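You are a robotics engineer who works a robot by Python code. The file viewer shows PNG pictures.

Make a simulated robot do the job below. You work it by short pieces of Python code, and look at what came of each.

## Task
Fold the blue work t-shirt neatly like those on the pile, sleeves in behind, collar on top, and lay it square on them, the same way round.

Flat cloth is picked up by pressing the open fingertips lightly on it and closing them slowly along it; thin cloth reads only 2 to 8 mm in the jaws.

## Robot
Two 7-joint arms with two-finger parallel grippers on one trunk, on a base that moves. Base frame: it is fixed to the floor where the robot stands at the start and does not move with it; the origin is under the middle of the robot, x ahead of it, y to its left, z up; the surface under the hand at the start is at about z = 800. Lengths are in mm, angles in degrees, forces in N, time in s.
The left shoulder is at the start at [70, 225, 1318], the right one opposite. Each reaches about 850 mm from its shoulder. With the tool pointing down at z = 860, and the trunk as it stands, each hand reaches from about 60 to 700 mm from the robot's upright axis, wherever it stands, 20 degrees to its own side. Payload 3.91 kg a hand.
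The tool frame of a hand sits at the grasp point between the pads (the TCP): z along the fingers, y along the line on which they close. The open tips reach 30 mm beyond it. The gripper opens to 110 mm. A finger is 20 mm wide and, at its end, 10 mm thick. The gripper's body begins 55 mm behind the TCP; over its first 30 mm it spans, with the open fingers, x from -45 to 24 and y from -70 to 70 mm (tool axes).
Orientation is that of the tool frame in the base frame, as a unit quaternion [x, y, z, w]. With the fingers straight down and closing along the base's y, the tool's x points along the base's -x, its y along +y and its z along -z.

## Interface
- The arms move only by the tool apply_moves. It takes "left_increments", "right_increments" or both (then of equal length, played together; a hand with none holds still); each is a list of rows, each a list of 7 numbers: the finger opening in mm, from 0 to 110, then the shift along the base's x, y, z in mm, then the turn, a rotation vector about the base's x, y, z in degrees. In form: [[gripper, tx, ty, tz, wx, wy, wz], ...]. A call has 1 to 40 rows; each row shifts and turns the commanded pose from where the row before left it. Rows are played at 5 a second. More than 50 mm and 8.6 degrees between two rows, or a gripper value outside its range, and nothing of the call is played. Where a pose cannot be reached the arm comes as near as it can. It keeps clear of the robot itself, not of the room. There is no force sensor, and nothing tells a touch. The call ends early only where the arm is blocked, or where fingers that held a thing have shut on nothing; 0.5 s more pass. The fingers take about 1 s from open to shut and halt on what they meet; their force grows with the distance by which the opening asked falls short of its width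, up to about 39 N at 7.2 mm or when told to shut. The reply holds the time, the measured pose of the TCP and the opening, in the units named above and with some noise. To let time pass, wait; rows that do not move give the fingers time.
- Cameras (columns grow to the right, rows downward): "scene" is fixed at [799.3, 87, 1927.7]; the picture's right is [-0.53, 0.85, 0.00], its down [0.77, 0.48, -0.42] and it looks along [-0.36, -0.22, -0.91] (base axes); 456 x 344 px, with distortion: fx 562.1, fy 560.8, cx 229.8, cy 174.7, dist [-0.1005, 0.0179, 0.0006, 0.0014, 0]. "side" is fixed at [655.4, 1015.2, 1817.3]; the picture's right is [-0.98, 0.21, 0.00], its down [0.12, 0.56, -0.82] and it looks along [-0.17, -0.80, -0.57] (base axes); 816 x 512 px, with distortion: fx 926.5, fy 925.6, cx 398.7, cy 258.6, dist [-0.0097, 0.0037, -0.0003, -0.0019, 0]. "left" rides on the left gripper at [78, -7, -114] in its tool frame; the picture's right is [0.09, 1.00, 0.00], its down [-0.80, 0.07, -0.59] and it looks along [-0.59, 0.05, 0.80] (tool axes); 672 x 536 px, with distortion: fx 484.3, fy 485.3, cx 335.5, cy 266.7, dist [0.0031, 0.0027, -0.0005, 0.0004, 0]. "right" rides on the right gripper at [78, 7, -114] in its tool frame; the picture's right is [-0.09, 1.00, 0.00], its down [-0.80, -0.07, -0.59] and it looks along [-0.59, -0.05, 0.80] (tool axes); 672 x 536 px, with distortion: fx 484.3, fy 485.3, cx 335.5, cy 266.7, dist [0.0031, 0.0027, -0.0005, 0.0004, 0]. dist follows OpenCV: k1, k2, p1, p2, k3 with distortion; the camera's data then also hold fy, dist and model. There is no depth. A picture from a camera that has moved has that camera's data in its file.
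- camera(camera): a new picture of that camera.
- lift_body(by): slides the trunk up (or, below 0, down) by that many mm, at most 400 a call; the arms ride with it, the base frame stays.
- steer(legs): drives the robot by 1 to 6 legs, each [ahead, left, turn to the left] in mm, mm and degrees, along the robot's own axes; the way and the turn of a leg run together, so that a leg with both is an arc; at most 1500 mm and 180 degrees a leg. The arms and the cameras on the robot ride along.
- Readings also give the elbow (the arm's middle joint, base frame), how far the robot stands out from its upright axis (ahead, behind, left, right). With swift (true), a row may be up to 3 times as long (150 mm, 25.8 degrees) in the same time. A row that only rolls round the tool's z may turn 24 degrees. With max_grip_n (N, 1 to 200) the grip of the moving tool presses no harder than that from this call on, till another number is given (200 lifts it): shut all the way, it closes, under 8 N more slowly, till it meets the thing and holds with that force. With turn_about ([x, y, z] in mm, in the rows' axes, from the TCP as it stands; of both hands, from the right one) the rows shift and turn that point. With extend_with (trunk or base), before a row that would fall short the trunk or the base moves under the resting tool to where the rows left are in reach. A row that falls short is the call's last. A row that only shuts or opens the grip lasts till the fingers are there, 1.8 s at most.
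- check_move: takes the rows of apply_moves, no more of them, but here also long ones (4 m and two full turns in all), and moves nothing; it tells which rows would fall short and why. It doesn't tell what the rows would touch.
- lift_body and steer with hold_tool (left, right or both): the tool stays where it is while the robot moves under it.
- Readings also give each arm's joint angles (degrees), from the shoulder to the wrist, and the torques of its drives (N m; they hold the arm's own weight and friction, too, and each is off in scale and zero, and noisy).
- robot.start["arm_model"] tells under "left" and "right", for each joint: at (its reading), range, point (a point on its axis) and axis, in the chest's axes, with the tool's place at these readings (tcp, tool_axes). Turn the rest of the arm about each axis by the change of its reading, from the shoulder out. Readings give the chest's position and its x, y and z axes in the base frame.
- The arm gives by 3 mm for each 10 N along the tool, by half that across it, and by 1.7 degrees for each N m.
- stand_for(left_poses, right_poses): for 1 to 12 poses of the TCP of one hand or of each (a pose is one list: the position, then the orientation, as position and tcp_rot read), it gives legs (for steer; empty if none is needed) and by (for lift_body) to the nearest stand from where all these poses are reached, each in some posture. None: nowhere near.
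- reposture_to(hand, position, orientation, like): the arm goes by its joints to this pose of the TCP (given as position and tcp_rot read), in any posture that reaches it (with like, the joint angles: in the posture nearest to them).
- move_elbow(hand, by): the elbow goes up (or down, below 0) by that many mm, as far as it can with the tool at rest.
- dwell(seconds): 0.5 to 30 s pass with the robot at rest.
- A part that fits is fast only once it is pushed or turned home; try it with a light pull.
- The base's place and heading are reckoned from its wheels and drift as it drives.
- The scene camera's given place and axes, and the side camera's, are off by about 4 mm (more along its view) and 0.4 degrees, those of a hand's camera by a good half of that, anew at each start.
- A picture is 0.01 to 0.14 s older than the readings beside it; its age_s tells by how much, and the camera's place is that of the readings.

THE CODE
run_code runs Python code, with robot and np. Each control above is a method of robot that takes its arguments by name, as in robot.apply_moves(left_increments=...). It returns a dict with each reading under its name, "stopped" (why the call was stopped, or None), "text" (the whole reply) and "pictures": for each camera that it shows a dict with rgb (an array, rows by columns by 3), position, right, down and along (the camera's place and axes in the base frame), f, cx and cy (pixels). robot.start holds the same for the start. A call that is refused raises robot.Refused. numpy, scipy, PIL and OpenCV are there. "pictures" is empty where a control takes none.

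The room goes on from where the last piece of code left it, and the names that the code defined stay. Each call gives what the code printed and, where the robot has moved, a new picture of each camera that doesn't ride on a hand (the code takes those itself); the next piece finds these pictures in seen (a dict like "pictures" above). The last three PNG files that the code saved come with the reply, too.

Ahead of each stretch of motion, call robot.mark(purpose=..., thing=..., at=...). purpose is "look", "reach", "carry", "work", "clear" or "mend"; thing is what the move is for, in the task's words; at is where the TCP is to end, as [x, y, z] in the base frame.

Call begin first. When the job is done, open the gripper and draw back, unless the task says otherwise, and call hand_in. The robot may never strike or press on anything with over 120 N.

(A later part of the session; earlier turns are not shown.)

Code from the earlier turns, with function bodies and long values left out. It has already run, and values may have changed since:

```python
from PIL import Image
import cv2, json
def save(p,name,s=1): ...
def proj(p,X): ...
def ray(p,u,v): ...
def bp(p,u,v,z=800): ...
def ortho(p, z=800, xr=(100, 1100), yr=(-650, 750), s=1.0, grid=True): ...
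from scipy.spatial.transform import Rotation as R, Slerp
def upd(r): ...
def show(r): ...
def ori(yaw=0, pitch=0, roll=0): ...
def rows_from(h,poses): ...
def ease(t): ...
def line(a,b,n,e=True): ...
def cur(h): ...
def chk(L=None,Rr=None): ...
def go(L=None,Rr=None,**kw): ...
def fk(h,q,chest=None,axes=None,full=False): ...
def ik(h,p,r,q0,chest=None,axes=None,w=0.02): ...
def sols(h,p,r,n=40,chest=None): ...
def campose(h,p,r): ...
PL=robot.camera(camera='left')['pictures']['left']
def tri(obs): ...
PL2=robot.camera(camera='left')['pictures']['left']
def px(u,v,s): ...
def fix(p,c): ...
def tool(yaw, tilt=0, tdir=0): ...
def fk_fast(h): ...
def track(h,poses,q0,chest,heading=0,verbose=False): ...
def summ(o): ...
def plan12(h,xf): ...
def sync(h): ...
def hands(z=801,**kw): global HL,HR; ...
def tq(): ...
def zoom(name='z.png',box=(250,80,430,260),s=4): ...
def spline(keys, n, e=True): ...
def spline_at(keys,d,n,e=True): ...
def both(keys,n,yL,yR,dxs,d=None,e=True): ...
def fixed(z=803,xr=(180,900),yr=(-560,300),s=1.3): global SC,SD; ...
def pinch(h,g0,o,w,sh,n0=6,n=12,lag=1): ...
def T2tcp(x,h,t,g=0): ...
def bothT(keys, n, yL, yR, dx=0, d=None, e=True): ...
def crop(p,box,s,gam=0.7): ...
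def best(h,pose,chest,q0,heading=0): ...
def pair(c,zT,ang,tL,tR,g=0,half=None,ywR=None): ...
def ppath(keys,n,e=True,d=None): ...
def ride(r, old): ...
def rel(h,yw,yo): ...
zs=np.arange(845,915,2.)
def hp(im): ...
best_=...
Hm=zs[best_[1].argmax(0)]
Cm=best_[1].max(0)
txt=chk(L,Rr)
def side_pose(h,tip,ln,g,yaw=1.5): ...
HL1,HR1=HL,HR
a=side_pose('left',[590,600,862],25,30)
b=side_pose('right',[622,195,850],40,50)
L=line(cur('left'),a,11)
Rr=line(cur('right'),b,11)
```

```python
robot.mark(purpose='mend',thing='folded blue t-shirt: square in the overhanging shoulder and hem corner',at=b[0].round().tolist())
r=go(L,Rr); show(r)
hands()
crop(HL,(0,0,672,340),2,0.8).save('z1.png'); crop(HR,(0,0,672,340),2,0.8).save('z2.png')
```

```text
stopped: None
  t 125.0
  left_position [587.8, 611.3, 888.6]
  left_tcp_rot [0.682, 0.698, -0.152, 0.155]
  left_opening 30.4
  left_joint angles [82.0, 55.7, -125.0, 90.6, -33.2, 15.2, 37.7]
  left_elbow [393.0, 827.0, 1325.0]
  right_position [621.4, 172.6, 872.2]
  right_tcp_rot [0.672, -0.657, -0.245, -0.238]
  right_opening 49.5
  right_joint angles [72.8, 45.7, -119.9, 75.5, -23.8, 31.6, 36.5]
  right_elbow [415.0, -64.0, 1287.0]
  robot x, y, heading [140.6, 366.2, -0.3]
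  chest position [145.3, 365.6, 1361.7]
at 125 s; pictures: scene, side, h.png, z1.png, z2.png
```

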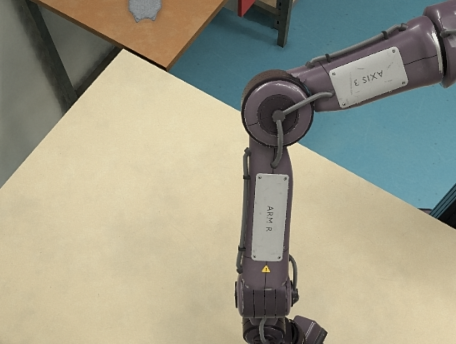

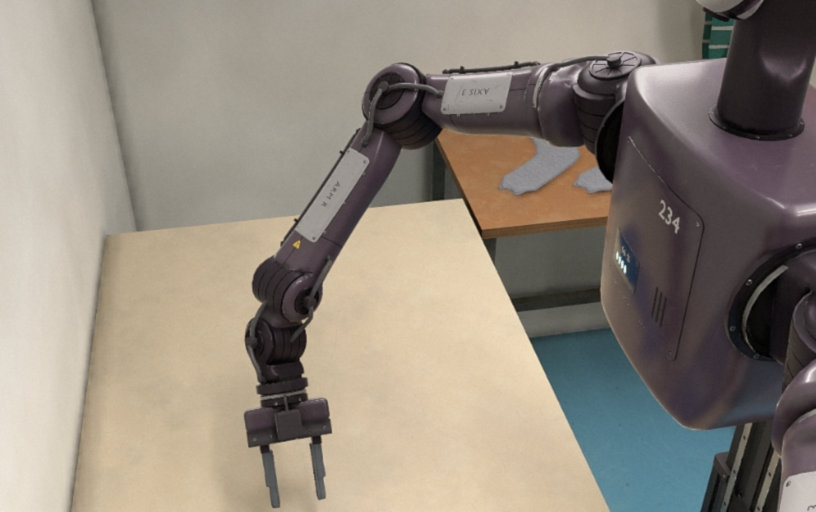

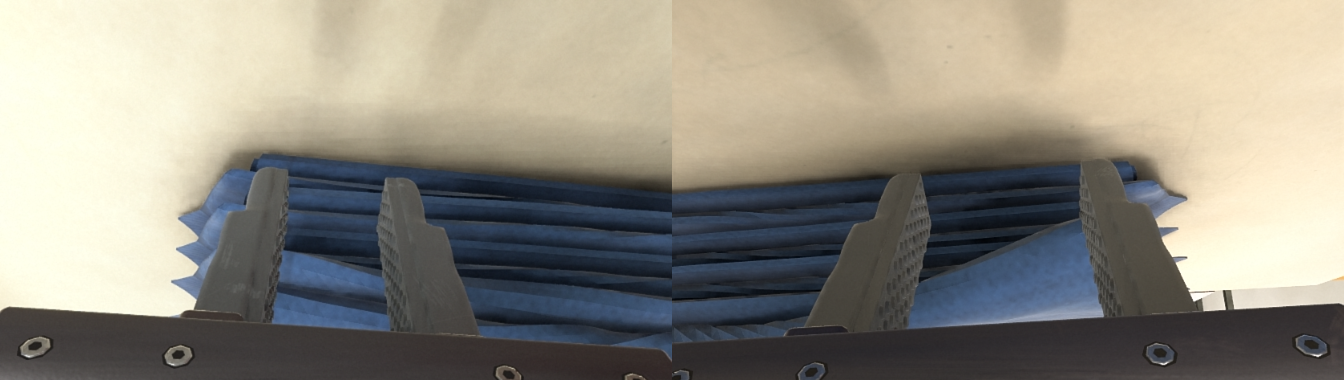

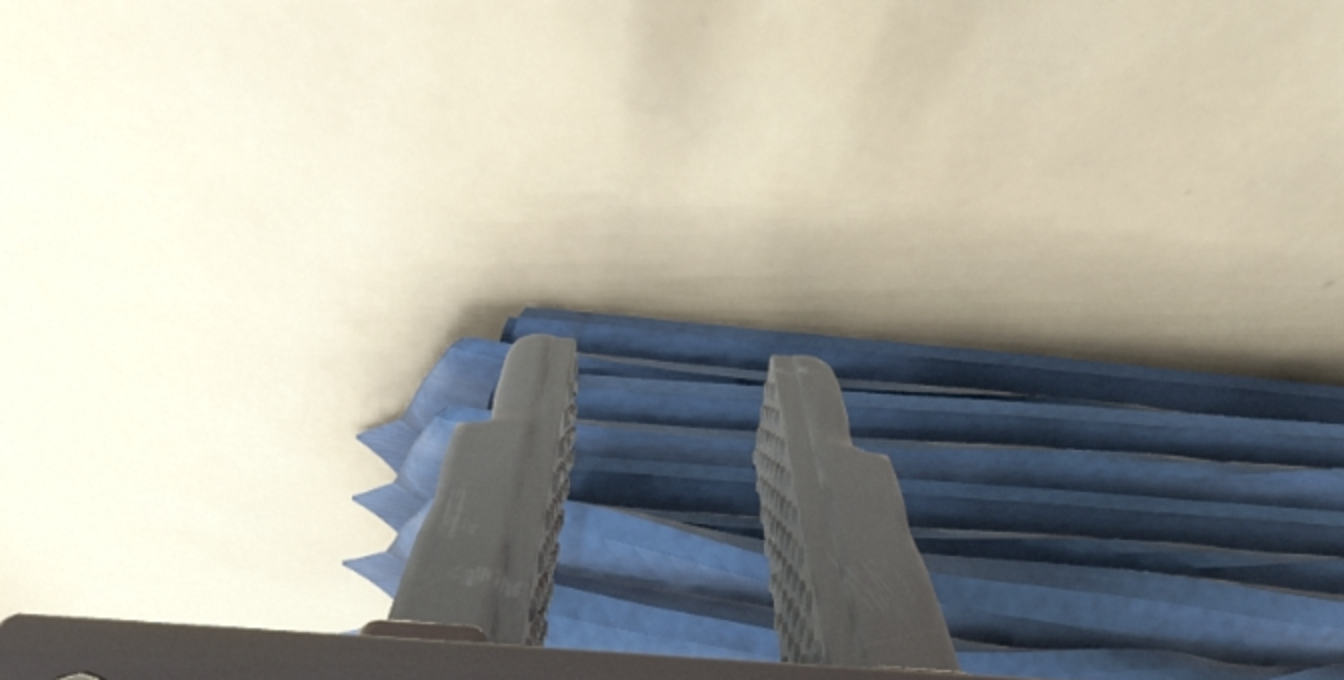

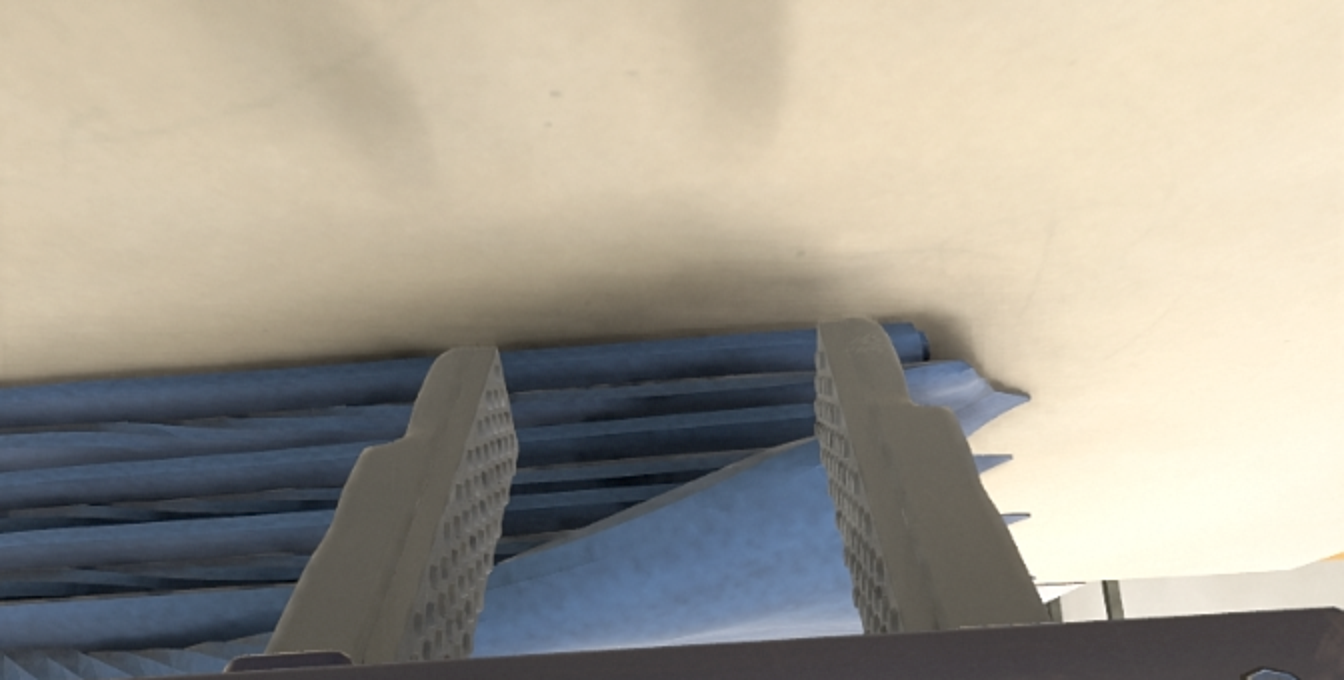

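```python
def match(pa,uv,pb,curve):
    C=np.array(curve,float); t=np.linspace(0,len(C)-1,200); Cu=np.c_[np.interp(t,range(len(C)),C[:,0]),np.interp(t,range(len(C)),C[:,1])]
    res=[tri([(pa,*uv),(pb,*c)]) for c in Cu]; return min(res,key=lambda r:np.abs(r[1]).sum())
topR=np.array([(903,320),(880,316),(800,333),(700,358),(620,385),(550,418),(430,460)])/2.4
for u,v in[(820,437),(700,480),(600,525),(500,562)]: print('R droop',match(HR,(u/2,v/2),HR1,topR))
botR=np.array([(960,367),(620,385),(215,410)])/2.4
for u,v in[(900,323),(300,365)]: print('R pile foot',bp(HR,u/2,v/2,803).round())
def onY(p,u,v,y): d=ray(p,u,v); return (p['position']+d*(y-p['position'][1])/d[1]).round()
print('R layers at y=272',[onY(HR,100/2,v/2,272).tolist() for v in(380,445,485,545,620,665)])
topL=np.array([(378,288),(470,305),(600,335),(740,378)])/2.4+[110,0]
for u,v in[(572,502),(680,523),(755,548)]: print('L hem',match(HL,(u/2,v/2),HL1,topL))
print('L pile foot',[bp(HL,u/2,v/2,803).round() for u,v in[(530,308),(1000,352)]])
print('L layers at y=548',[onY(HL,1000/2,v/2,548).tolist() for v in(370,420,465,510,550,600,660)])
```

```text
R droop (array([591.1, 236.1, 844.4]), [[0.4, -0.1], [-0.2, 0.0]])
R droop (array([617.2, 237.7, 851.6]), [[0.0, -0.0], [-0.0, -0.0]])
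R droop (array([639. , 239.1, 859.6]), [[0.1, -0.0], [-0.1, -0.0]])
R droop (array([661.4, 242.7, 865.4]), [[-0.2, 0.0], [0.1, -0.0]])
R pile foot [563. 272. 803.]
R pile foot [719. 271. 803.]
R layers at y=272 [[773.0, 272.0, 803.0], [771.0, 272.0, 821.0], [770.0, 272.0, 832.0], [769.0, 272.0, 848.0], [767.0, 272.0, 867.0], [767.0, 272.0, 878.0]]
L hem (array([572.6, 564.3, 863.5]), [[0.2, 0.1], [-0.1, -0.0]])
L hem (array([594.1, 562.9, 865.5]), [[-0.2, 0.0], [0.1, 0.0]])
L hem (array([609.2, 562.3, 869.4]), [[-0.4, 0.0], [0.2, -0.0]])
L pile foot [array([557., 550., 803.]), array([673., 551., 803.])]
L layers at y=548 [[673.0, 548.0, 806.0], [671.0, 548.0, 822.0], [670.0, 548.0, 835.0], [668.0, 548.0, 847.0], [667.0, 548.0, 857.0], [665.0, 548.0, 869.0], [664.0, 548.0, 883.0]]
at 125 s; pictures: none, as the robot has not moved
```

```python
def U2pose(h,x,y,z,ln,g):
    s=1 if h=='left' else -1; a=np.radians(ln)
    return side_pose(h,[x,y+s*10*np.cos(a),z-10*np.sin(a)],ln,g)
KR=[cur('right')]+[U2pose('right',*k,50) for k in[(623,230,832,40),(623,243,835,40),(623,255,849,40),(623,266,863,39),(623,282,872,34),(623,294,872,27)]]
KL=[cur('left')]+[U2pose('left',*k,30) for k in[(592,583,864,25),(593,577,862,25),(593,570,861,25),(593,562,861,25),(593,551,861,25),(593,543,861,25)]]
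d=[0,0.2,0.32,0.48,0.64,0.84,1]
L=spline_at(KL,d,18); Rr=spline_at(KR,d,18)
txt=chk(L,Rr); print(txt)
if txt.startswith('every'):
    robot.mark(purpose='mend',thing='folded blue t-shirt: square in the overhanging shoulder and hem corner',at=Rr[-1][0].round().tolist())
    r=go(L,Rr); show(r); print(L[-1][0],Rr[-1][0])
    hands()
    crop(HL,(0,0,672,340),2,0.8).save('z1.png'); crop(HR,(0,0,672,340),2,0.8).save('z2.png')
```

```text
every row is in reach
stopped: None
  t 129.1
  left_position [591.0, 564.1, 883.3]
  left_tcp_rot [0.682, 0.698, -0.152, 0.155]
  left_opening 30.4
  left_joint angles [79.6, 50.7, -122.2, 91.4, -33.0, 11.1, 42.3]
  left_elbow [411.0, 810.0, 1314.0]
  right_position [622.8, 268.8, 893.9]
  right_tcp_rot [0.696, -0.68, -0.167, -0.161]
  right_opening 49.5
  right_joint angles [79.6, 34.2, -119.7, 84.4, -33.4, 12.2, 50.2]
  right_elbow [459.0, -16.0, 1305.0]
  robot x, y, heading [140.6, 366.2, -0.3]
  chest position [145.6, 366.4, 1360.8]
[592.66811431 564.7372811  883.96305099] [623.35652258 271.4748869  894.19029073]
at 129 s; pictures: scene, side, h.png, z1.png, z2.png
```

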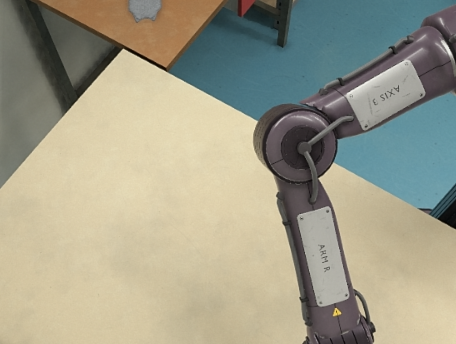

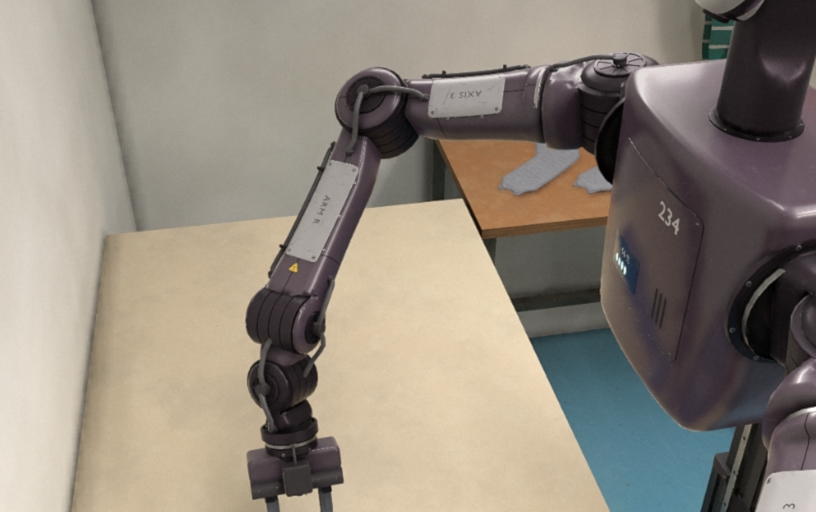

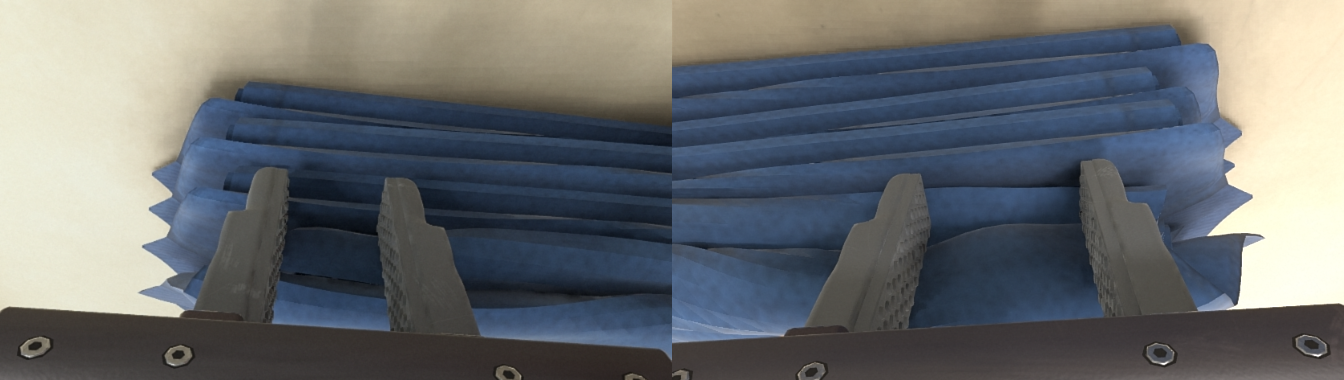

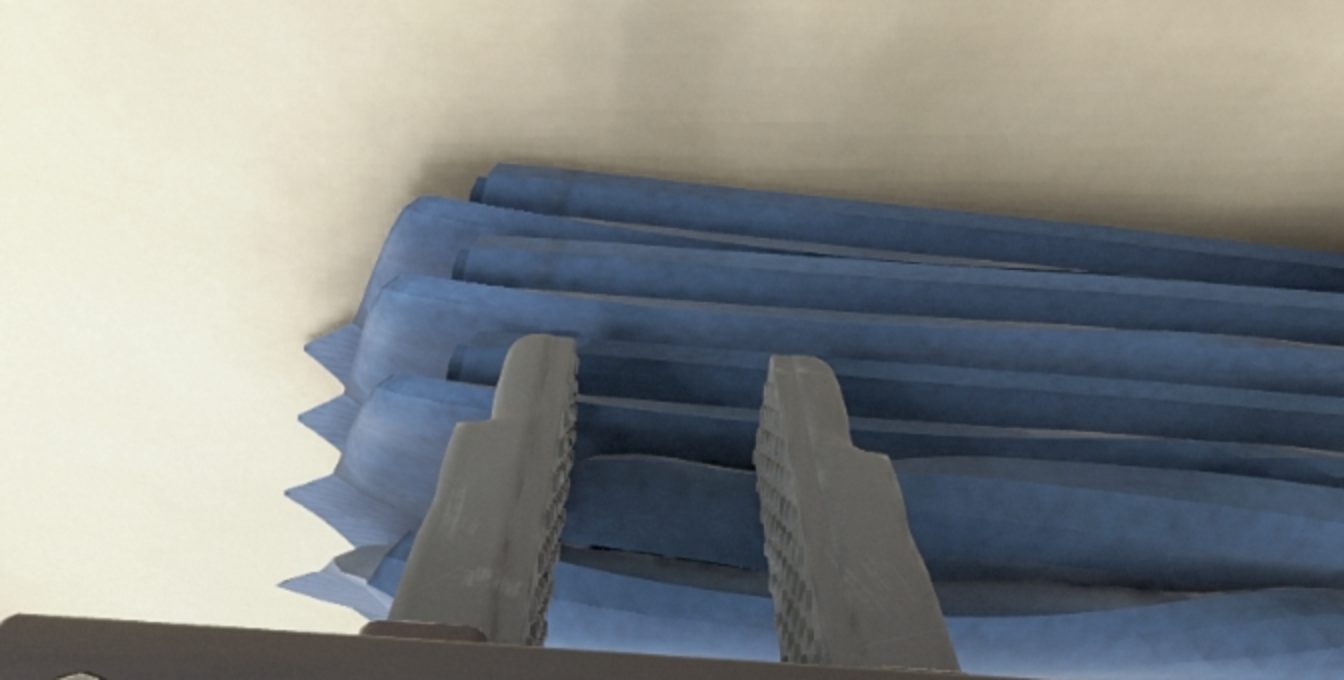

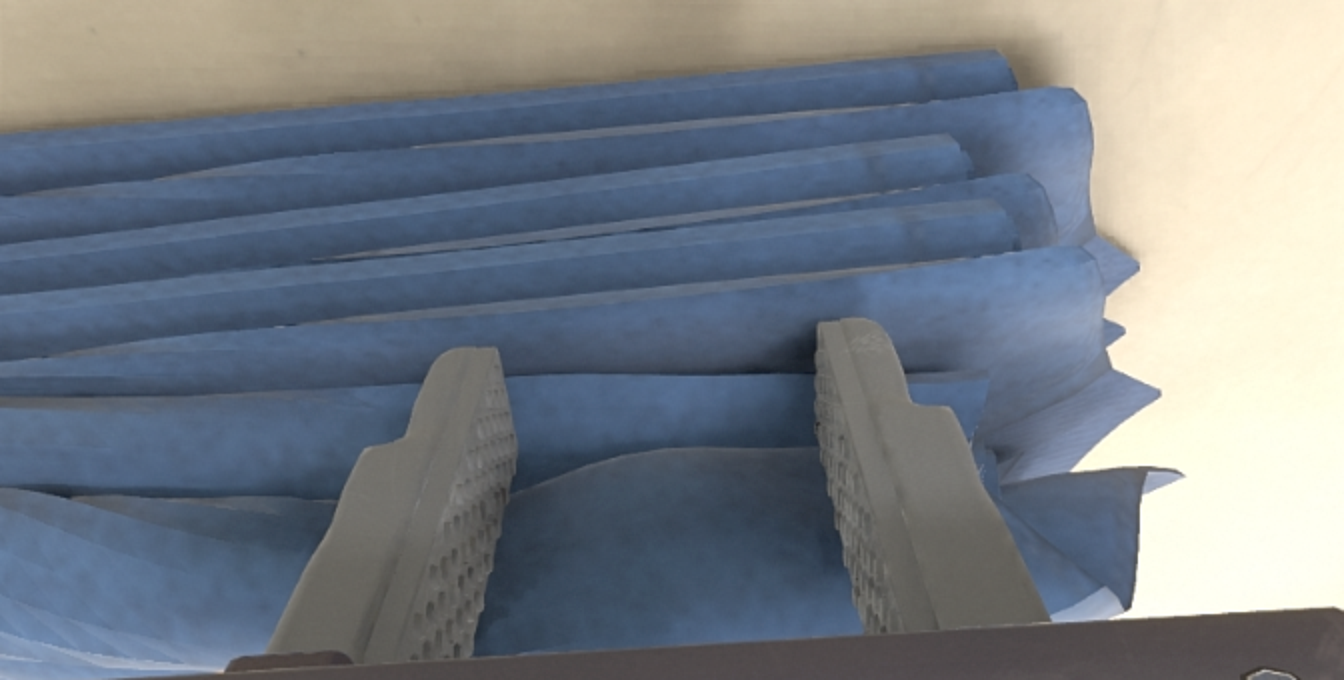

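```python
pl,pr=cur('left'),cur('right')
KR=[pr,(pr[0]+[0,-22,0],side_pose('right',[0,0,0],22,50)[1],50),(pr[0]+[0,-55,6],side_pose('right',[0,0,0],18,50)[1],55),([625,200,990],side_pose('right',[0,0,0],8,50)[1],85),([625,232,1150],tool(91.5,3),110)]
KL=[pl,(pl[0]+[0,15,0],pl[1],30),(pl[0]+[0,38,8],side_pose('left',[0,0,0],20,50)[1],36),([605,615,990],side_pose('left',[0,0,0],9,50)[1],80),([625,585,1150],tool(271.5,3),110)]
d=[0,0.2,0.36,0.66,1]
L=spline_at(KL,d,18); Rr=spline_at(KR,d,18)
txt=chk(L,Rr); print(txt)
if txt.startswith('every'):
    robot.mark(purpose='clear',thing='folded blue t-shirt on the pile',at=[625,232,1150])
    r=go(L,Rr); show(r)
    hands()
    crop(HL,(110,0,672,340),2.4,0.8).save('z1.png'); crop(HR,(0,0,562,340),2.4,0.8).save('z2.png')
    a=ortho(HL,z=875,xr=(450,960),yr=(200,650),s=1.5); b=ortho(HR,z=875,xr=(450,960),yr=(200,650),s=1.5)
    Image.fromarray(np.hstack([a,b])).save('o.png')
```

```text
every row is in reach
stopped: None
  t 133.8
  left_position [623.8, 584.2, 1148.9]
  left_tcp_rot [0.699, 0.715, 0.014, 0.019]
  left_opening 107.4
  left_joint angles [121.6, 45.3, -121.3, 107.2, -74.2, 16.0, 60.4]
  left_elbow [408.0, 790.0, 1471.0]
  right_position [623.9, 229.2, 1149.1]
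  right_tcp_rot [0.714, -0.699, 0.02, -0.016]
  right_opening 108.5
  right_joint angles [118.9, 31.1, -117.3, 104.4, -71.8, 17.8, 69.1]
  right_elbow [444.0, -2.0, 1483.0]
  robot x, y, heading [140.6, 366.2, -0.3]
  chest position [145.6, 366.0, 1362.4]
at 134 s; pictures: scene, side, z1.png, z2.png, o.png
```

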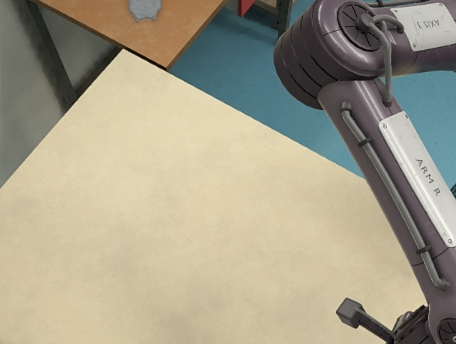

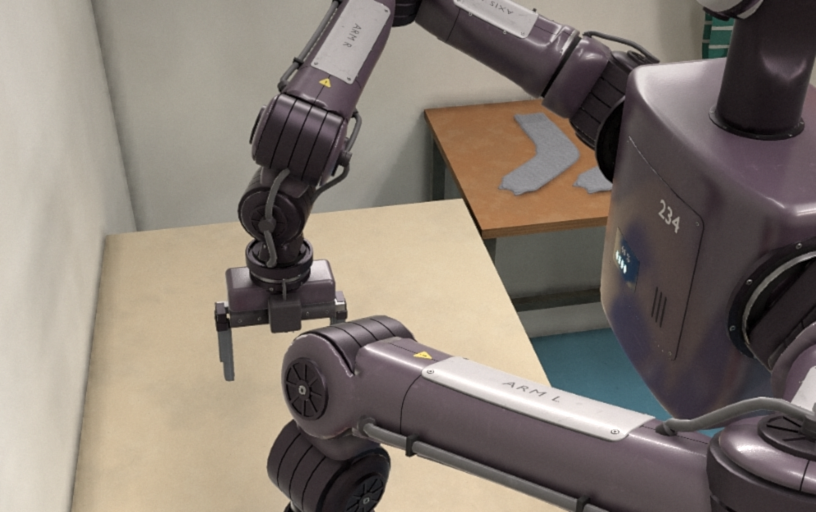

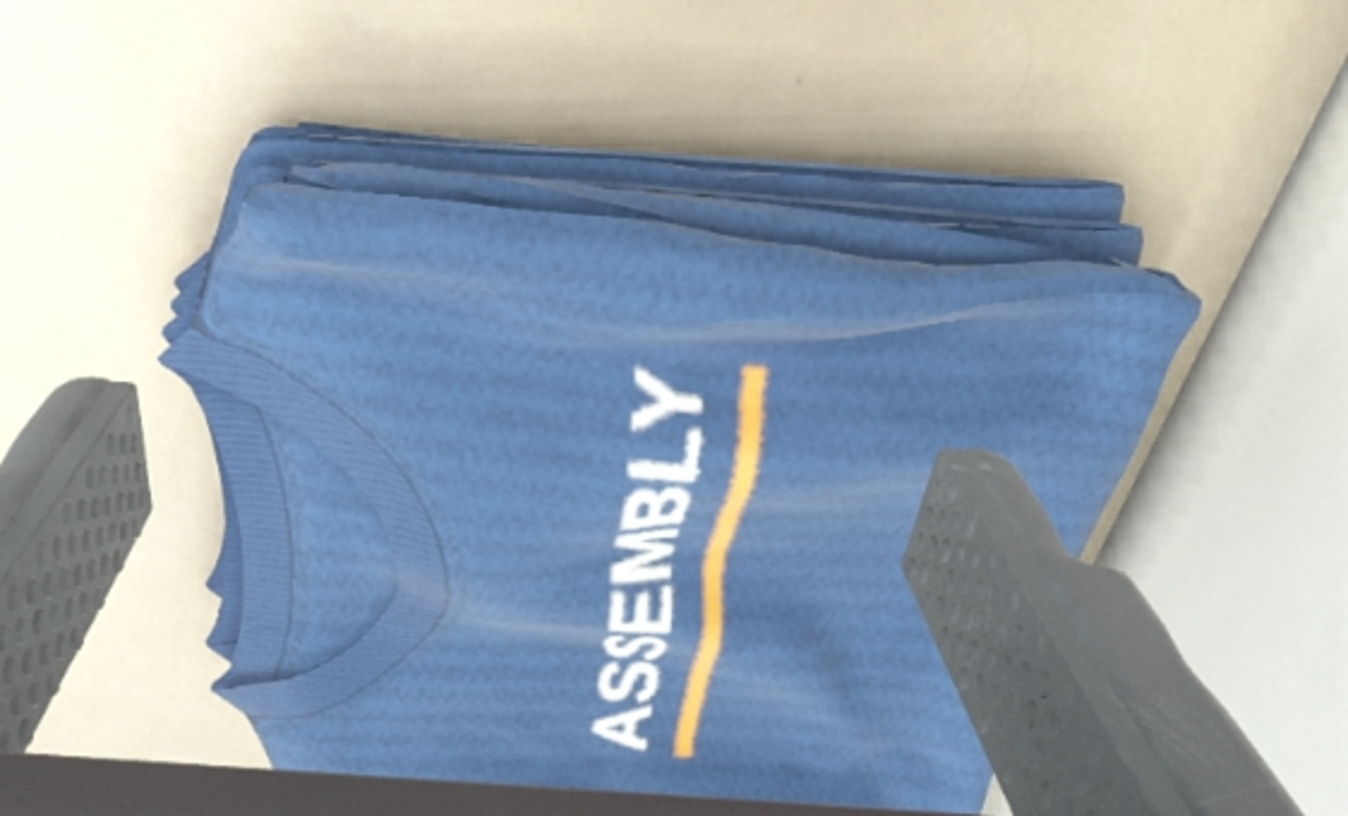

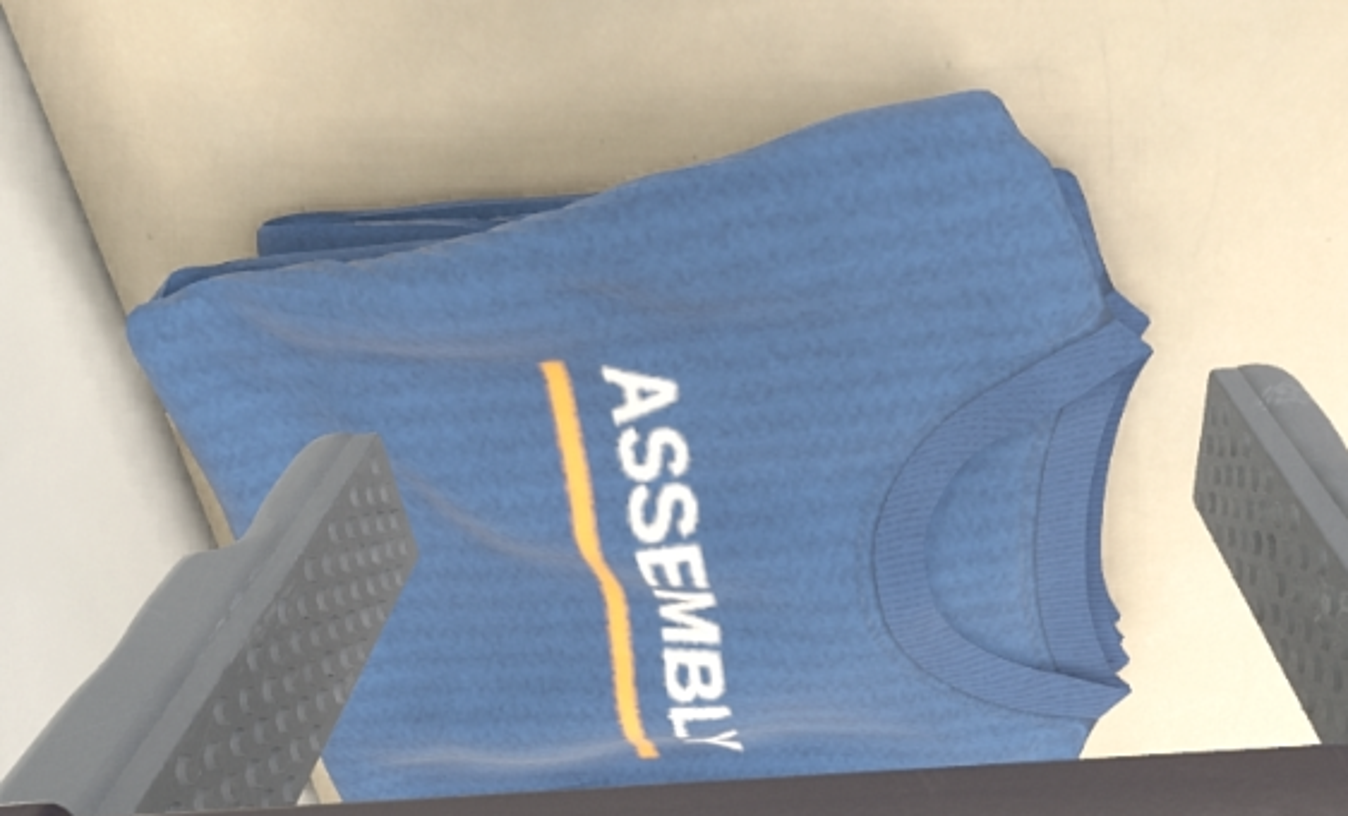

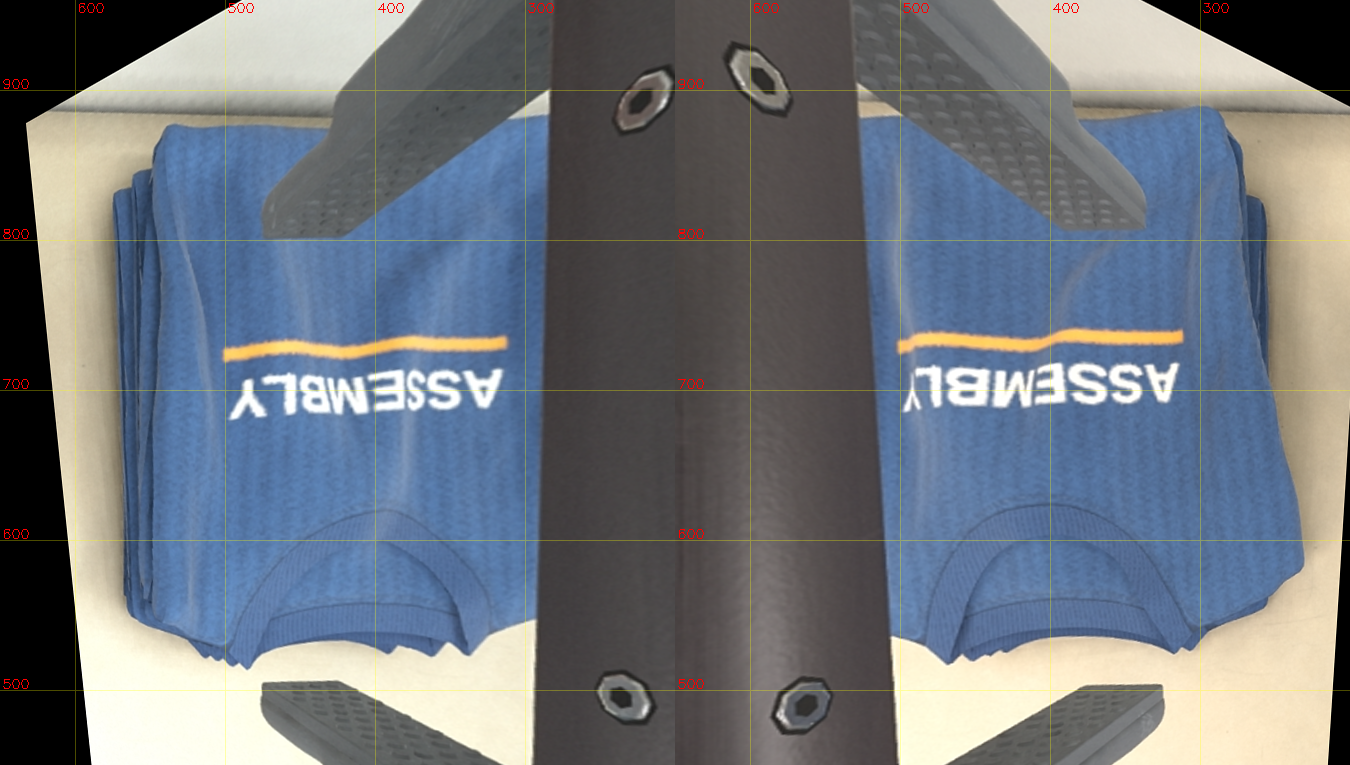

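```python
HL2,HR2=HL,HR
def blade(x,y,z,ln,g):
    o=R.from_euler('z',1.5,degrees=True)*R.from_euler('x',ln,degrees=True)*ori(0)
    return (np.array([x,y,z],float)+o.apply([0,g/2,-30]),o,g)
pre=blade(598,212,836,45,86)
KR=[cur('right'),([608,195,1010],R.from_euler('x',22,degrees=True)*ori(45),98),pre]
Ra=spline_at(KR,[0,0.5,1],17)
push=[pre]+[blade(598,*k) for k in[(232,831,45,86),(244,835,45,86),(256,849,49,82),(266,865,54,76),(283,877,59,70),(303,880,63,66),(324,880,65,64)]]
Rb=spline(push,18)
print(chk(None,Ra+Rb))
txt=chk(None,Ra)
if txt.startswith('every'):
    robot.mark(purpose='mend',thing='folded blue t-shirt: tuck the overhanging shoulder in',at=pre[0].round().tolist())
    r=go(None,Ra); show(r)
    hands()
    crop(HR,(0,0,672,380),2,0.8).save('z2.png')
```

```text
every row is in reach
stopped: None
  t 138.4
  left_position [623.8, 583.4, 1149.0]
  left_tcp_rot [0.699, 0.715, 0.014, 0.019]
  left_opening 107.4
  left_joint angles [121.6, 45.3, -121.3, 107.1, -74.2, 16.0, 60.4]
  left_elbow [409.0, 790.0, 1470.0]
  right_position [596.6, 218.4, 886.9]
  right_tcp_rot [-0.012, 0.924, 0.383, -0.007]
  right_opening 85.4
  right_joint angles [65.7, 48.6, -108.5, 82.5, -27.4, 27.4, 124.3]
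  right_elbow [397.0, -74.0, 1269.0]
  robot x, y, heading [140.6, 366.2, -0.3]
  chest position [145.4, 365.1, 1362.1]
at 138 s; pictures: scene, side, h.png, z2.png
```

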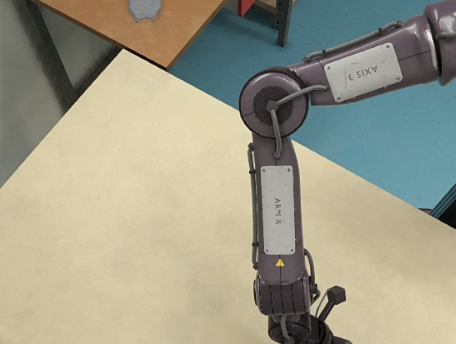

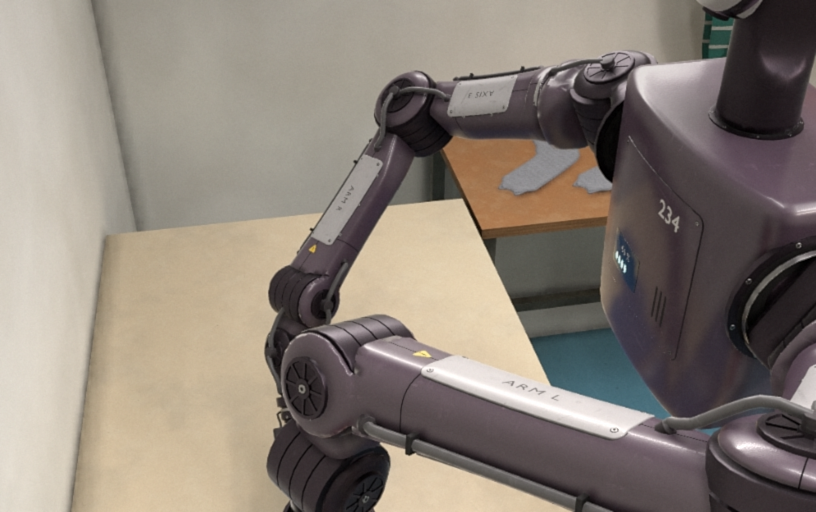

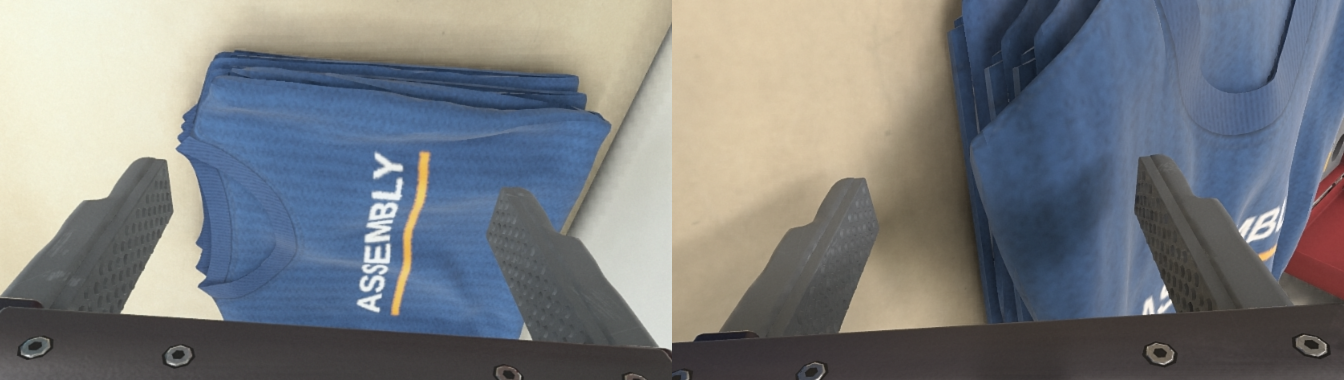

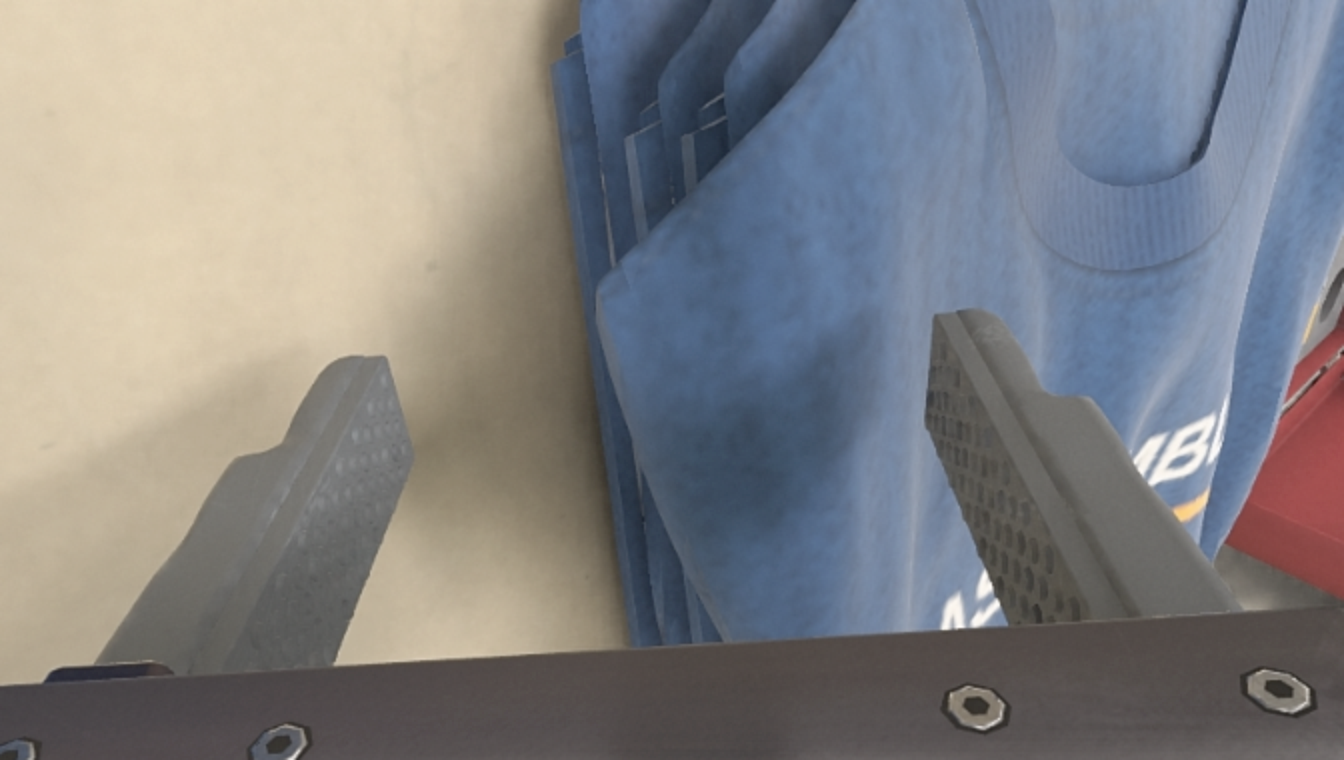

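```python
top2=np.array([(1000,100),(985,91),(900,103),(830,120),(720,160),(620,185),(520,225)])/2.4
for u,v in[(597,295),(630,430),(680,560)]: print(match(HR,(u/2,v/2),HR2,top2))
edge2=np.array([(1005,108),(1025,138),(1052,167),(1085,240),(1108,300)])/2.4
for u,v in[(660,220),(740,140),(820,45)]: print('shoulder edge',match(HR,(u/2,v/2),HR2,edge2))
print('lower pad tip',proj(HR,[598,212,836]))
```

```text
(array([580.7, 236.7, 854.3]), [[-0.0, 0.0], [0.0, 0.0]])
(array([603.7, 236.1, 859.7]), [[0.2, -0.2], [-0.1, -0.1]])
(array([629.7, 238.3, 867.3]), [[0.1, -0.1], [-0.0, -0.0]])
shoulder edge (array([570.7, 247.8, 858.9]), [[0.0, -0.1], [0.0, -0.0]])
shoulder edge (array([560. , 259.3, 866.3]), [[0.1, -0.2], [-0.0, -0.0]])
shoulder edge (array([549.8, 279.2, 866.3]), [[-0.0, 0.0], [0.1, 0.0]])
lower pad tip (array(215.58460257), array(206.65461292))
at 138 s; pictures: none, as the robot has not moved
```

```python
push=[cur('right')]+[blade(598,*k) for k in[(232,848,45,80),(244,852,45,78),(262,859,48,74),(272,868,53,72),(285,877,58,70),(304,879,63,66),(322,879,65,64)]]
Rb=spline(push,18)
txt=chk(None,Rb); print(txt)
if txt.startswith('every'):
    robot.mark(purpose='mend',thing='folded blue t-shirt: tuck the overhanging shoulder in',at=Rb[-1][0].round().tolist())
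    r=go(None,Rb); show(r); print(Rb[-1][0])
    hands()
    crop(HR,(0,0,672,380),2,0.8).save('z2.png'); crop(HL,(110,100,500,340),3,0.8).save('z1.png')
```

```text
every row is in reach
stopped: None
  t 142.4
  left_position [623.8, 583.6, 1148.9]
  left_tcp_rot [0.699, 0.715, 0.014, 0.019]
  left_opening 107.4
  left_joint angles [121.6, 45.3, -121.3, 107.2, -74.2, 16.1, 60.4]
  left_elbow [409.0, 790.0, 1470.0]
  right_position [596.9, 305.5, 920.3]
  right_tcp_rot [-0.012, 0.844, 0.536, -0.007]
  right_opening 64.2
  right_joint angles [56.9, 43.7, -100.5, 80.3, -16.2, 37.7, 128.1]
  right_elbow [398.0, -55.0, 1233.0]
  robot x, y, heading [140.6, 366.2, -0.3]
  chest position [145.4, 365.4, 1361.8]
[598.35771976 308.33923357 920.68039704]
at 143 s; pictures: scene, side, h.png, z2.png, z1.png
```

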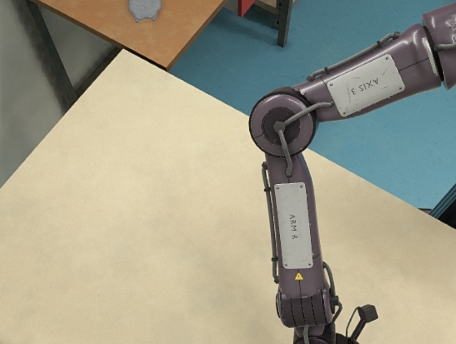

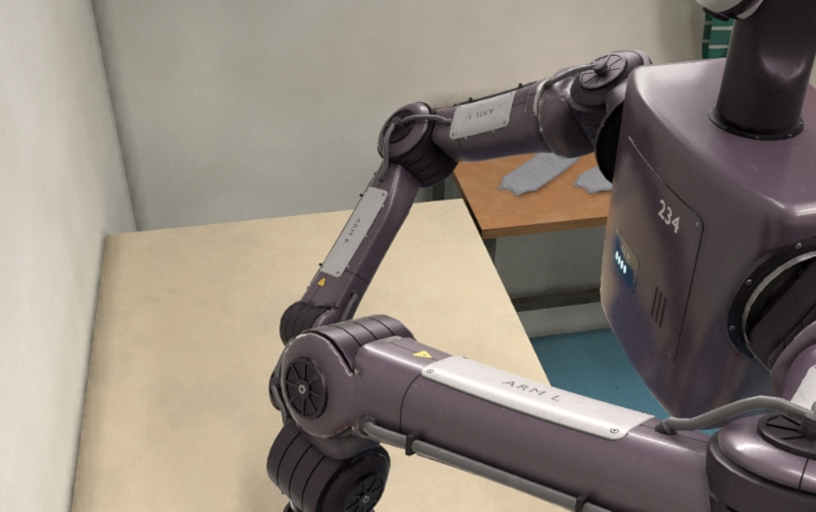

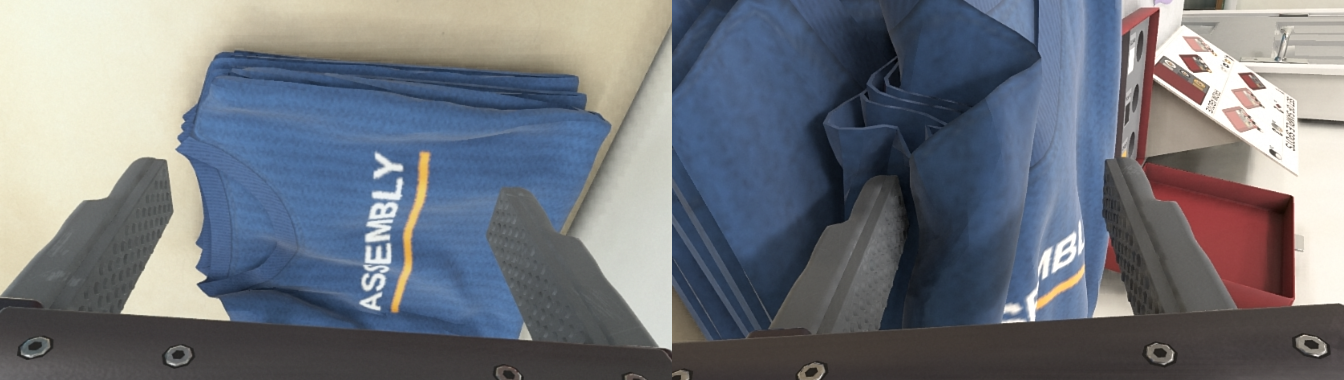

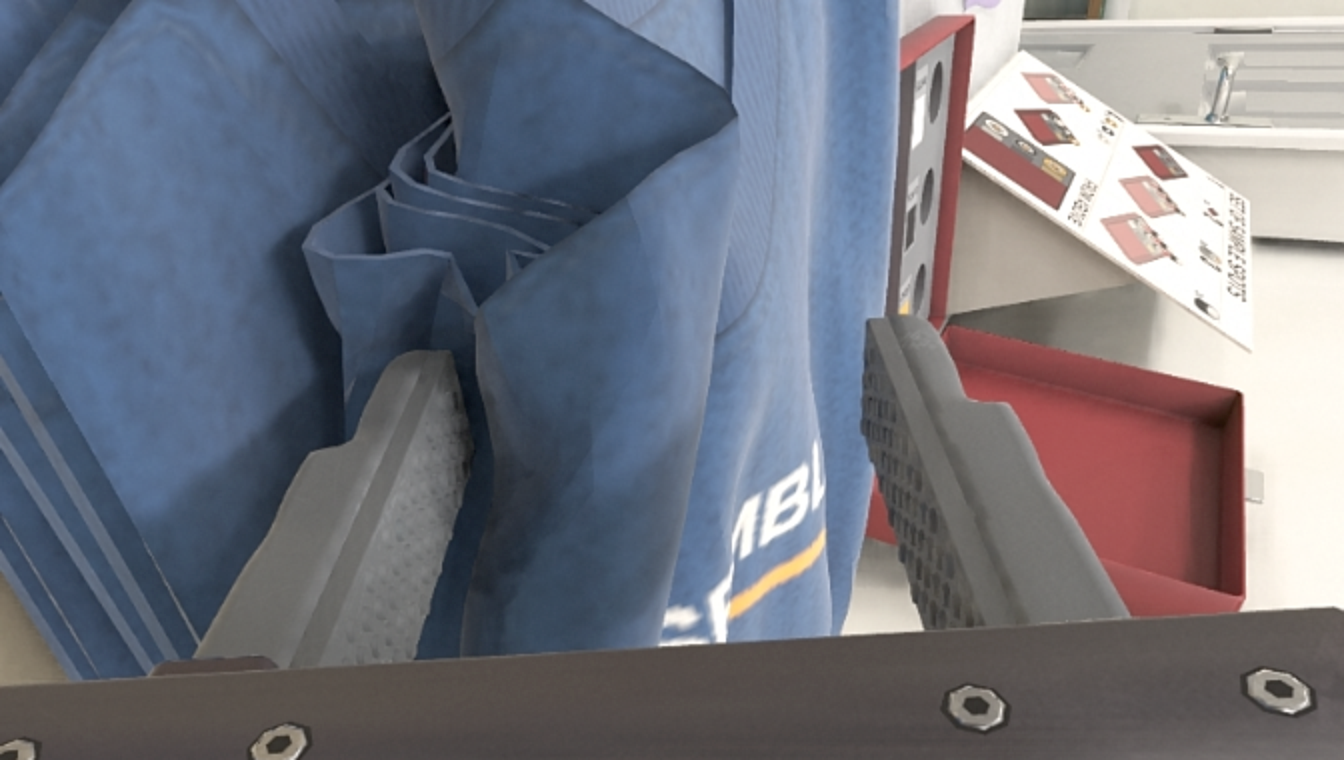

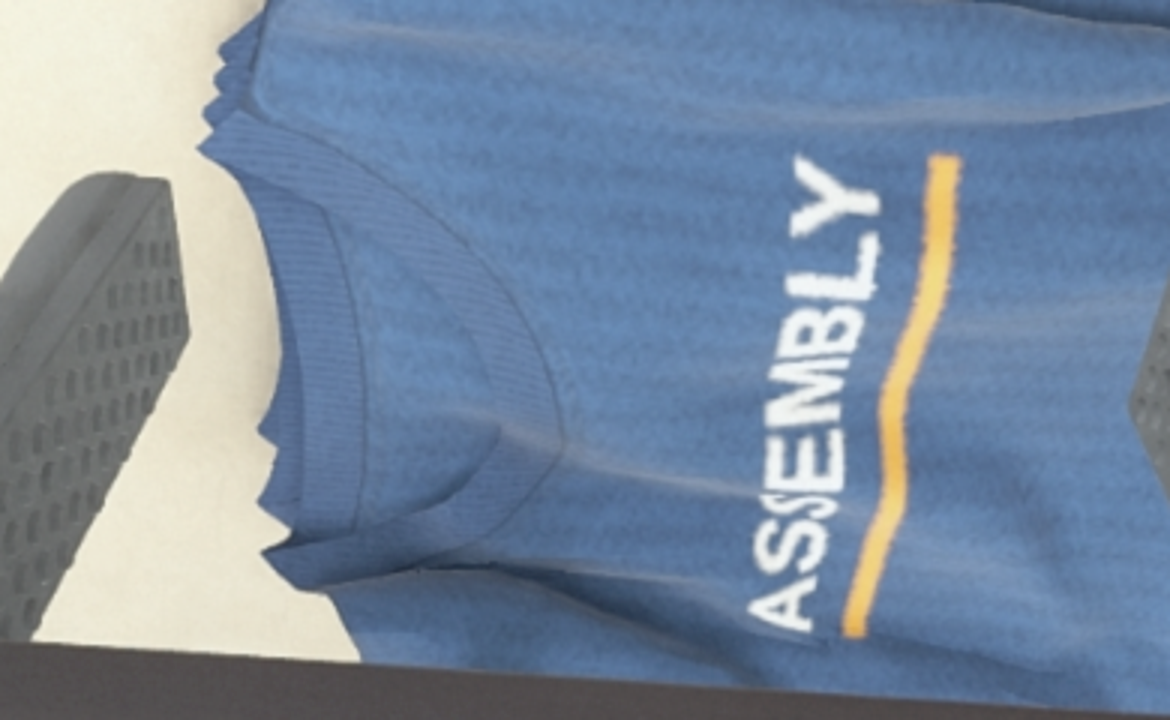

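```python
def onX(p,u,v,x): d=ray(p,u,v); return (p['position']+d*(x-p['position'][0])/d[0]).round()
print(HR['position'])
for n,u,v,xs in[('corner',480,315,(580,590)),('apex front',735,115,(545,555)),('edge mid',628,198,(560,570)),('crease at finger',485,500,(600,610)),('crease back',465,640,(640,670)),('loop top back',700,450,(590,620)),('loop top back2',660,640,(640,680)),('hem low corner',303,245,(562,572)),('hem high',450,255,(562,572)),('pad tip',450,352,(587,)),('pad tip back',472,440,(607,))]:
    print(n,[onX(HR,u/2,v/2,x).tolist() for x in xs])
print('apex',tri([(HR,735/2,115/2),(HL,110+335/3,100+600/3)]))
```

```text
[522.5 203.2 975.8]
corner [[580.0, 320.0, 883.0], [590.0, 340.0, 866.0]]
apex front [[545.0, 300.0, 935.0], [555.0, 344.0, 917.0]]
edge mid [[560.0, 319.0, 912.0], [570.0, 350.0, 895.0]]
crease at finger [[600.0, 299.0, 893.0], [610.0, 312.0, 882.0]]
crease back [[640.0, 307.0, 874.0], [670.0, 333.0, 848.0]]
loop top back [[590.0, 307.0, 925.0], [620.0, 354.0, 903.0]]
loop top back2 [[640.0, 320.0, 909.0], [680.0, 359.0, 886.0]]
hem low corner [[562.0, 297.0, 873.0], [572.0, 321.0, 847.0]]
hem high [[562.0, 299.0, 897.0], [572.0, 323.0, 876.0]]
pad tip [[587.0, 319.0, 875.0]]
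pad tip back [[607.0, 324.0, 872.0]]
apex (array([555.2, 354. , 913.2]), [[0.1, -7.6], [2.3, 0.5]])
at 143 s; pictures: none, as the robot has not moved
```

```python
K=[cur('right')]+[blade(598,*k) for k in[(323,880,54,60),(324,881,55,50),(326,885,64,36),(328,891,72,25),(329,897,75,18)]]
Rb=spline_at(K,[0,0.24,0.4,0.62,0.82,1],14)
txt=chk(None,Rb); print(txt)
if txt.startswith('every'):
    robot.mark(purpose='mend',thing='folded blue t-shirt: tuck the overhanging shoulder in',at=Rb[-1][0].round().tolist())
    r=go(None,Rb); show(r); print(Rb[-1][0])
    hands()
    crop(HR,(0,0,672,380),2,0.8).save('z2.png'); crop(HL,(110,100,500,340),3,0.8).save('z1.png')
```

```text
every row is in reach
stopped: None
  t 145.9
  left_position [623.8, 583.7, 1148.9]
  left_tcp_rot [0.699, 0.715, 0.014, 0.019]
  left_opening 107.4
  left_joint angles [121.6, 45.3, -121.3, 107.1, -74.2, 16.1, 60.4]
  left_elbow [409.0, 789.0, 1470.0]
  right_position [597.8, 299.7, 913.0]
  right_tcp_rot [-0.011, 0.793, 0.609, -0.009]
  right_opening 17.6
  right_joint angles [49.9, 41.2, -96.0, 71.7, -11.9, 50.1, 126.0]
  right_elbow [388.0, -44.0, 1206.0]
  robot x, y, heading [140.6, 366.2, -0.3]
  chest position [145.4, 365.4, 1361.8]
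[598.69757388 302.36072836 913.45790379]
at 146 s; pictures: scene, side, h.png, z2.png, z1.png
```

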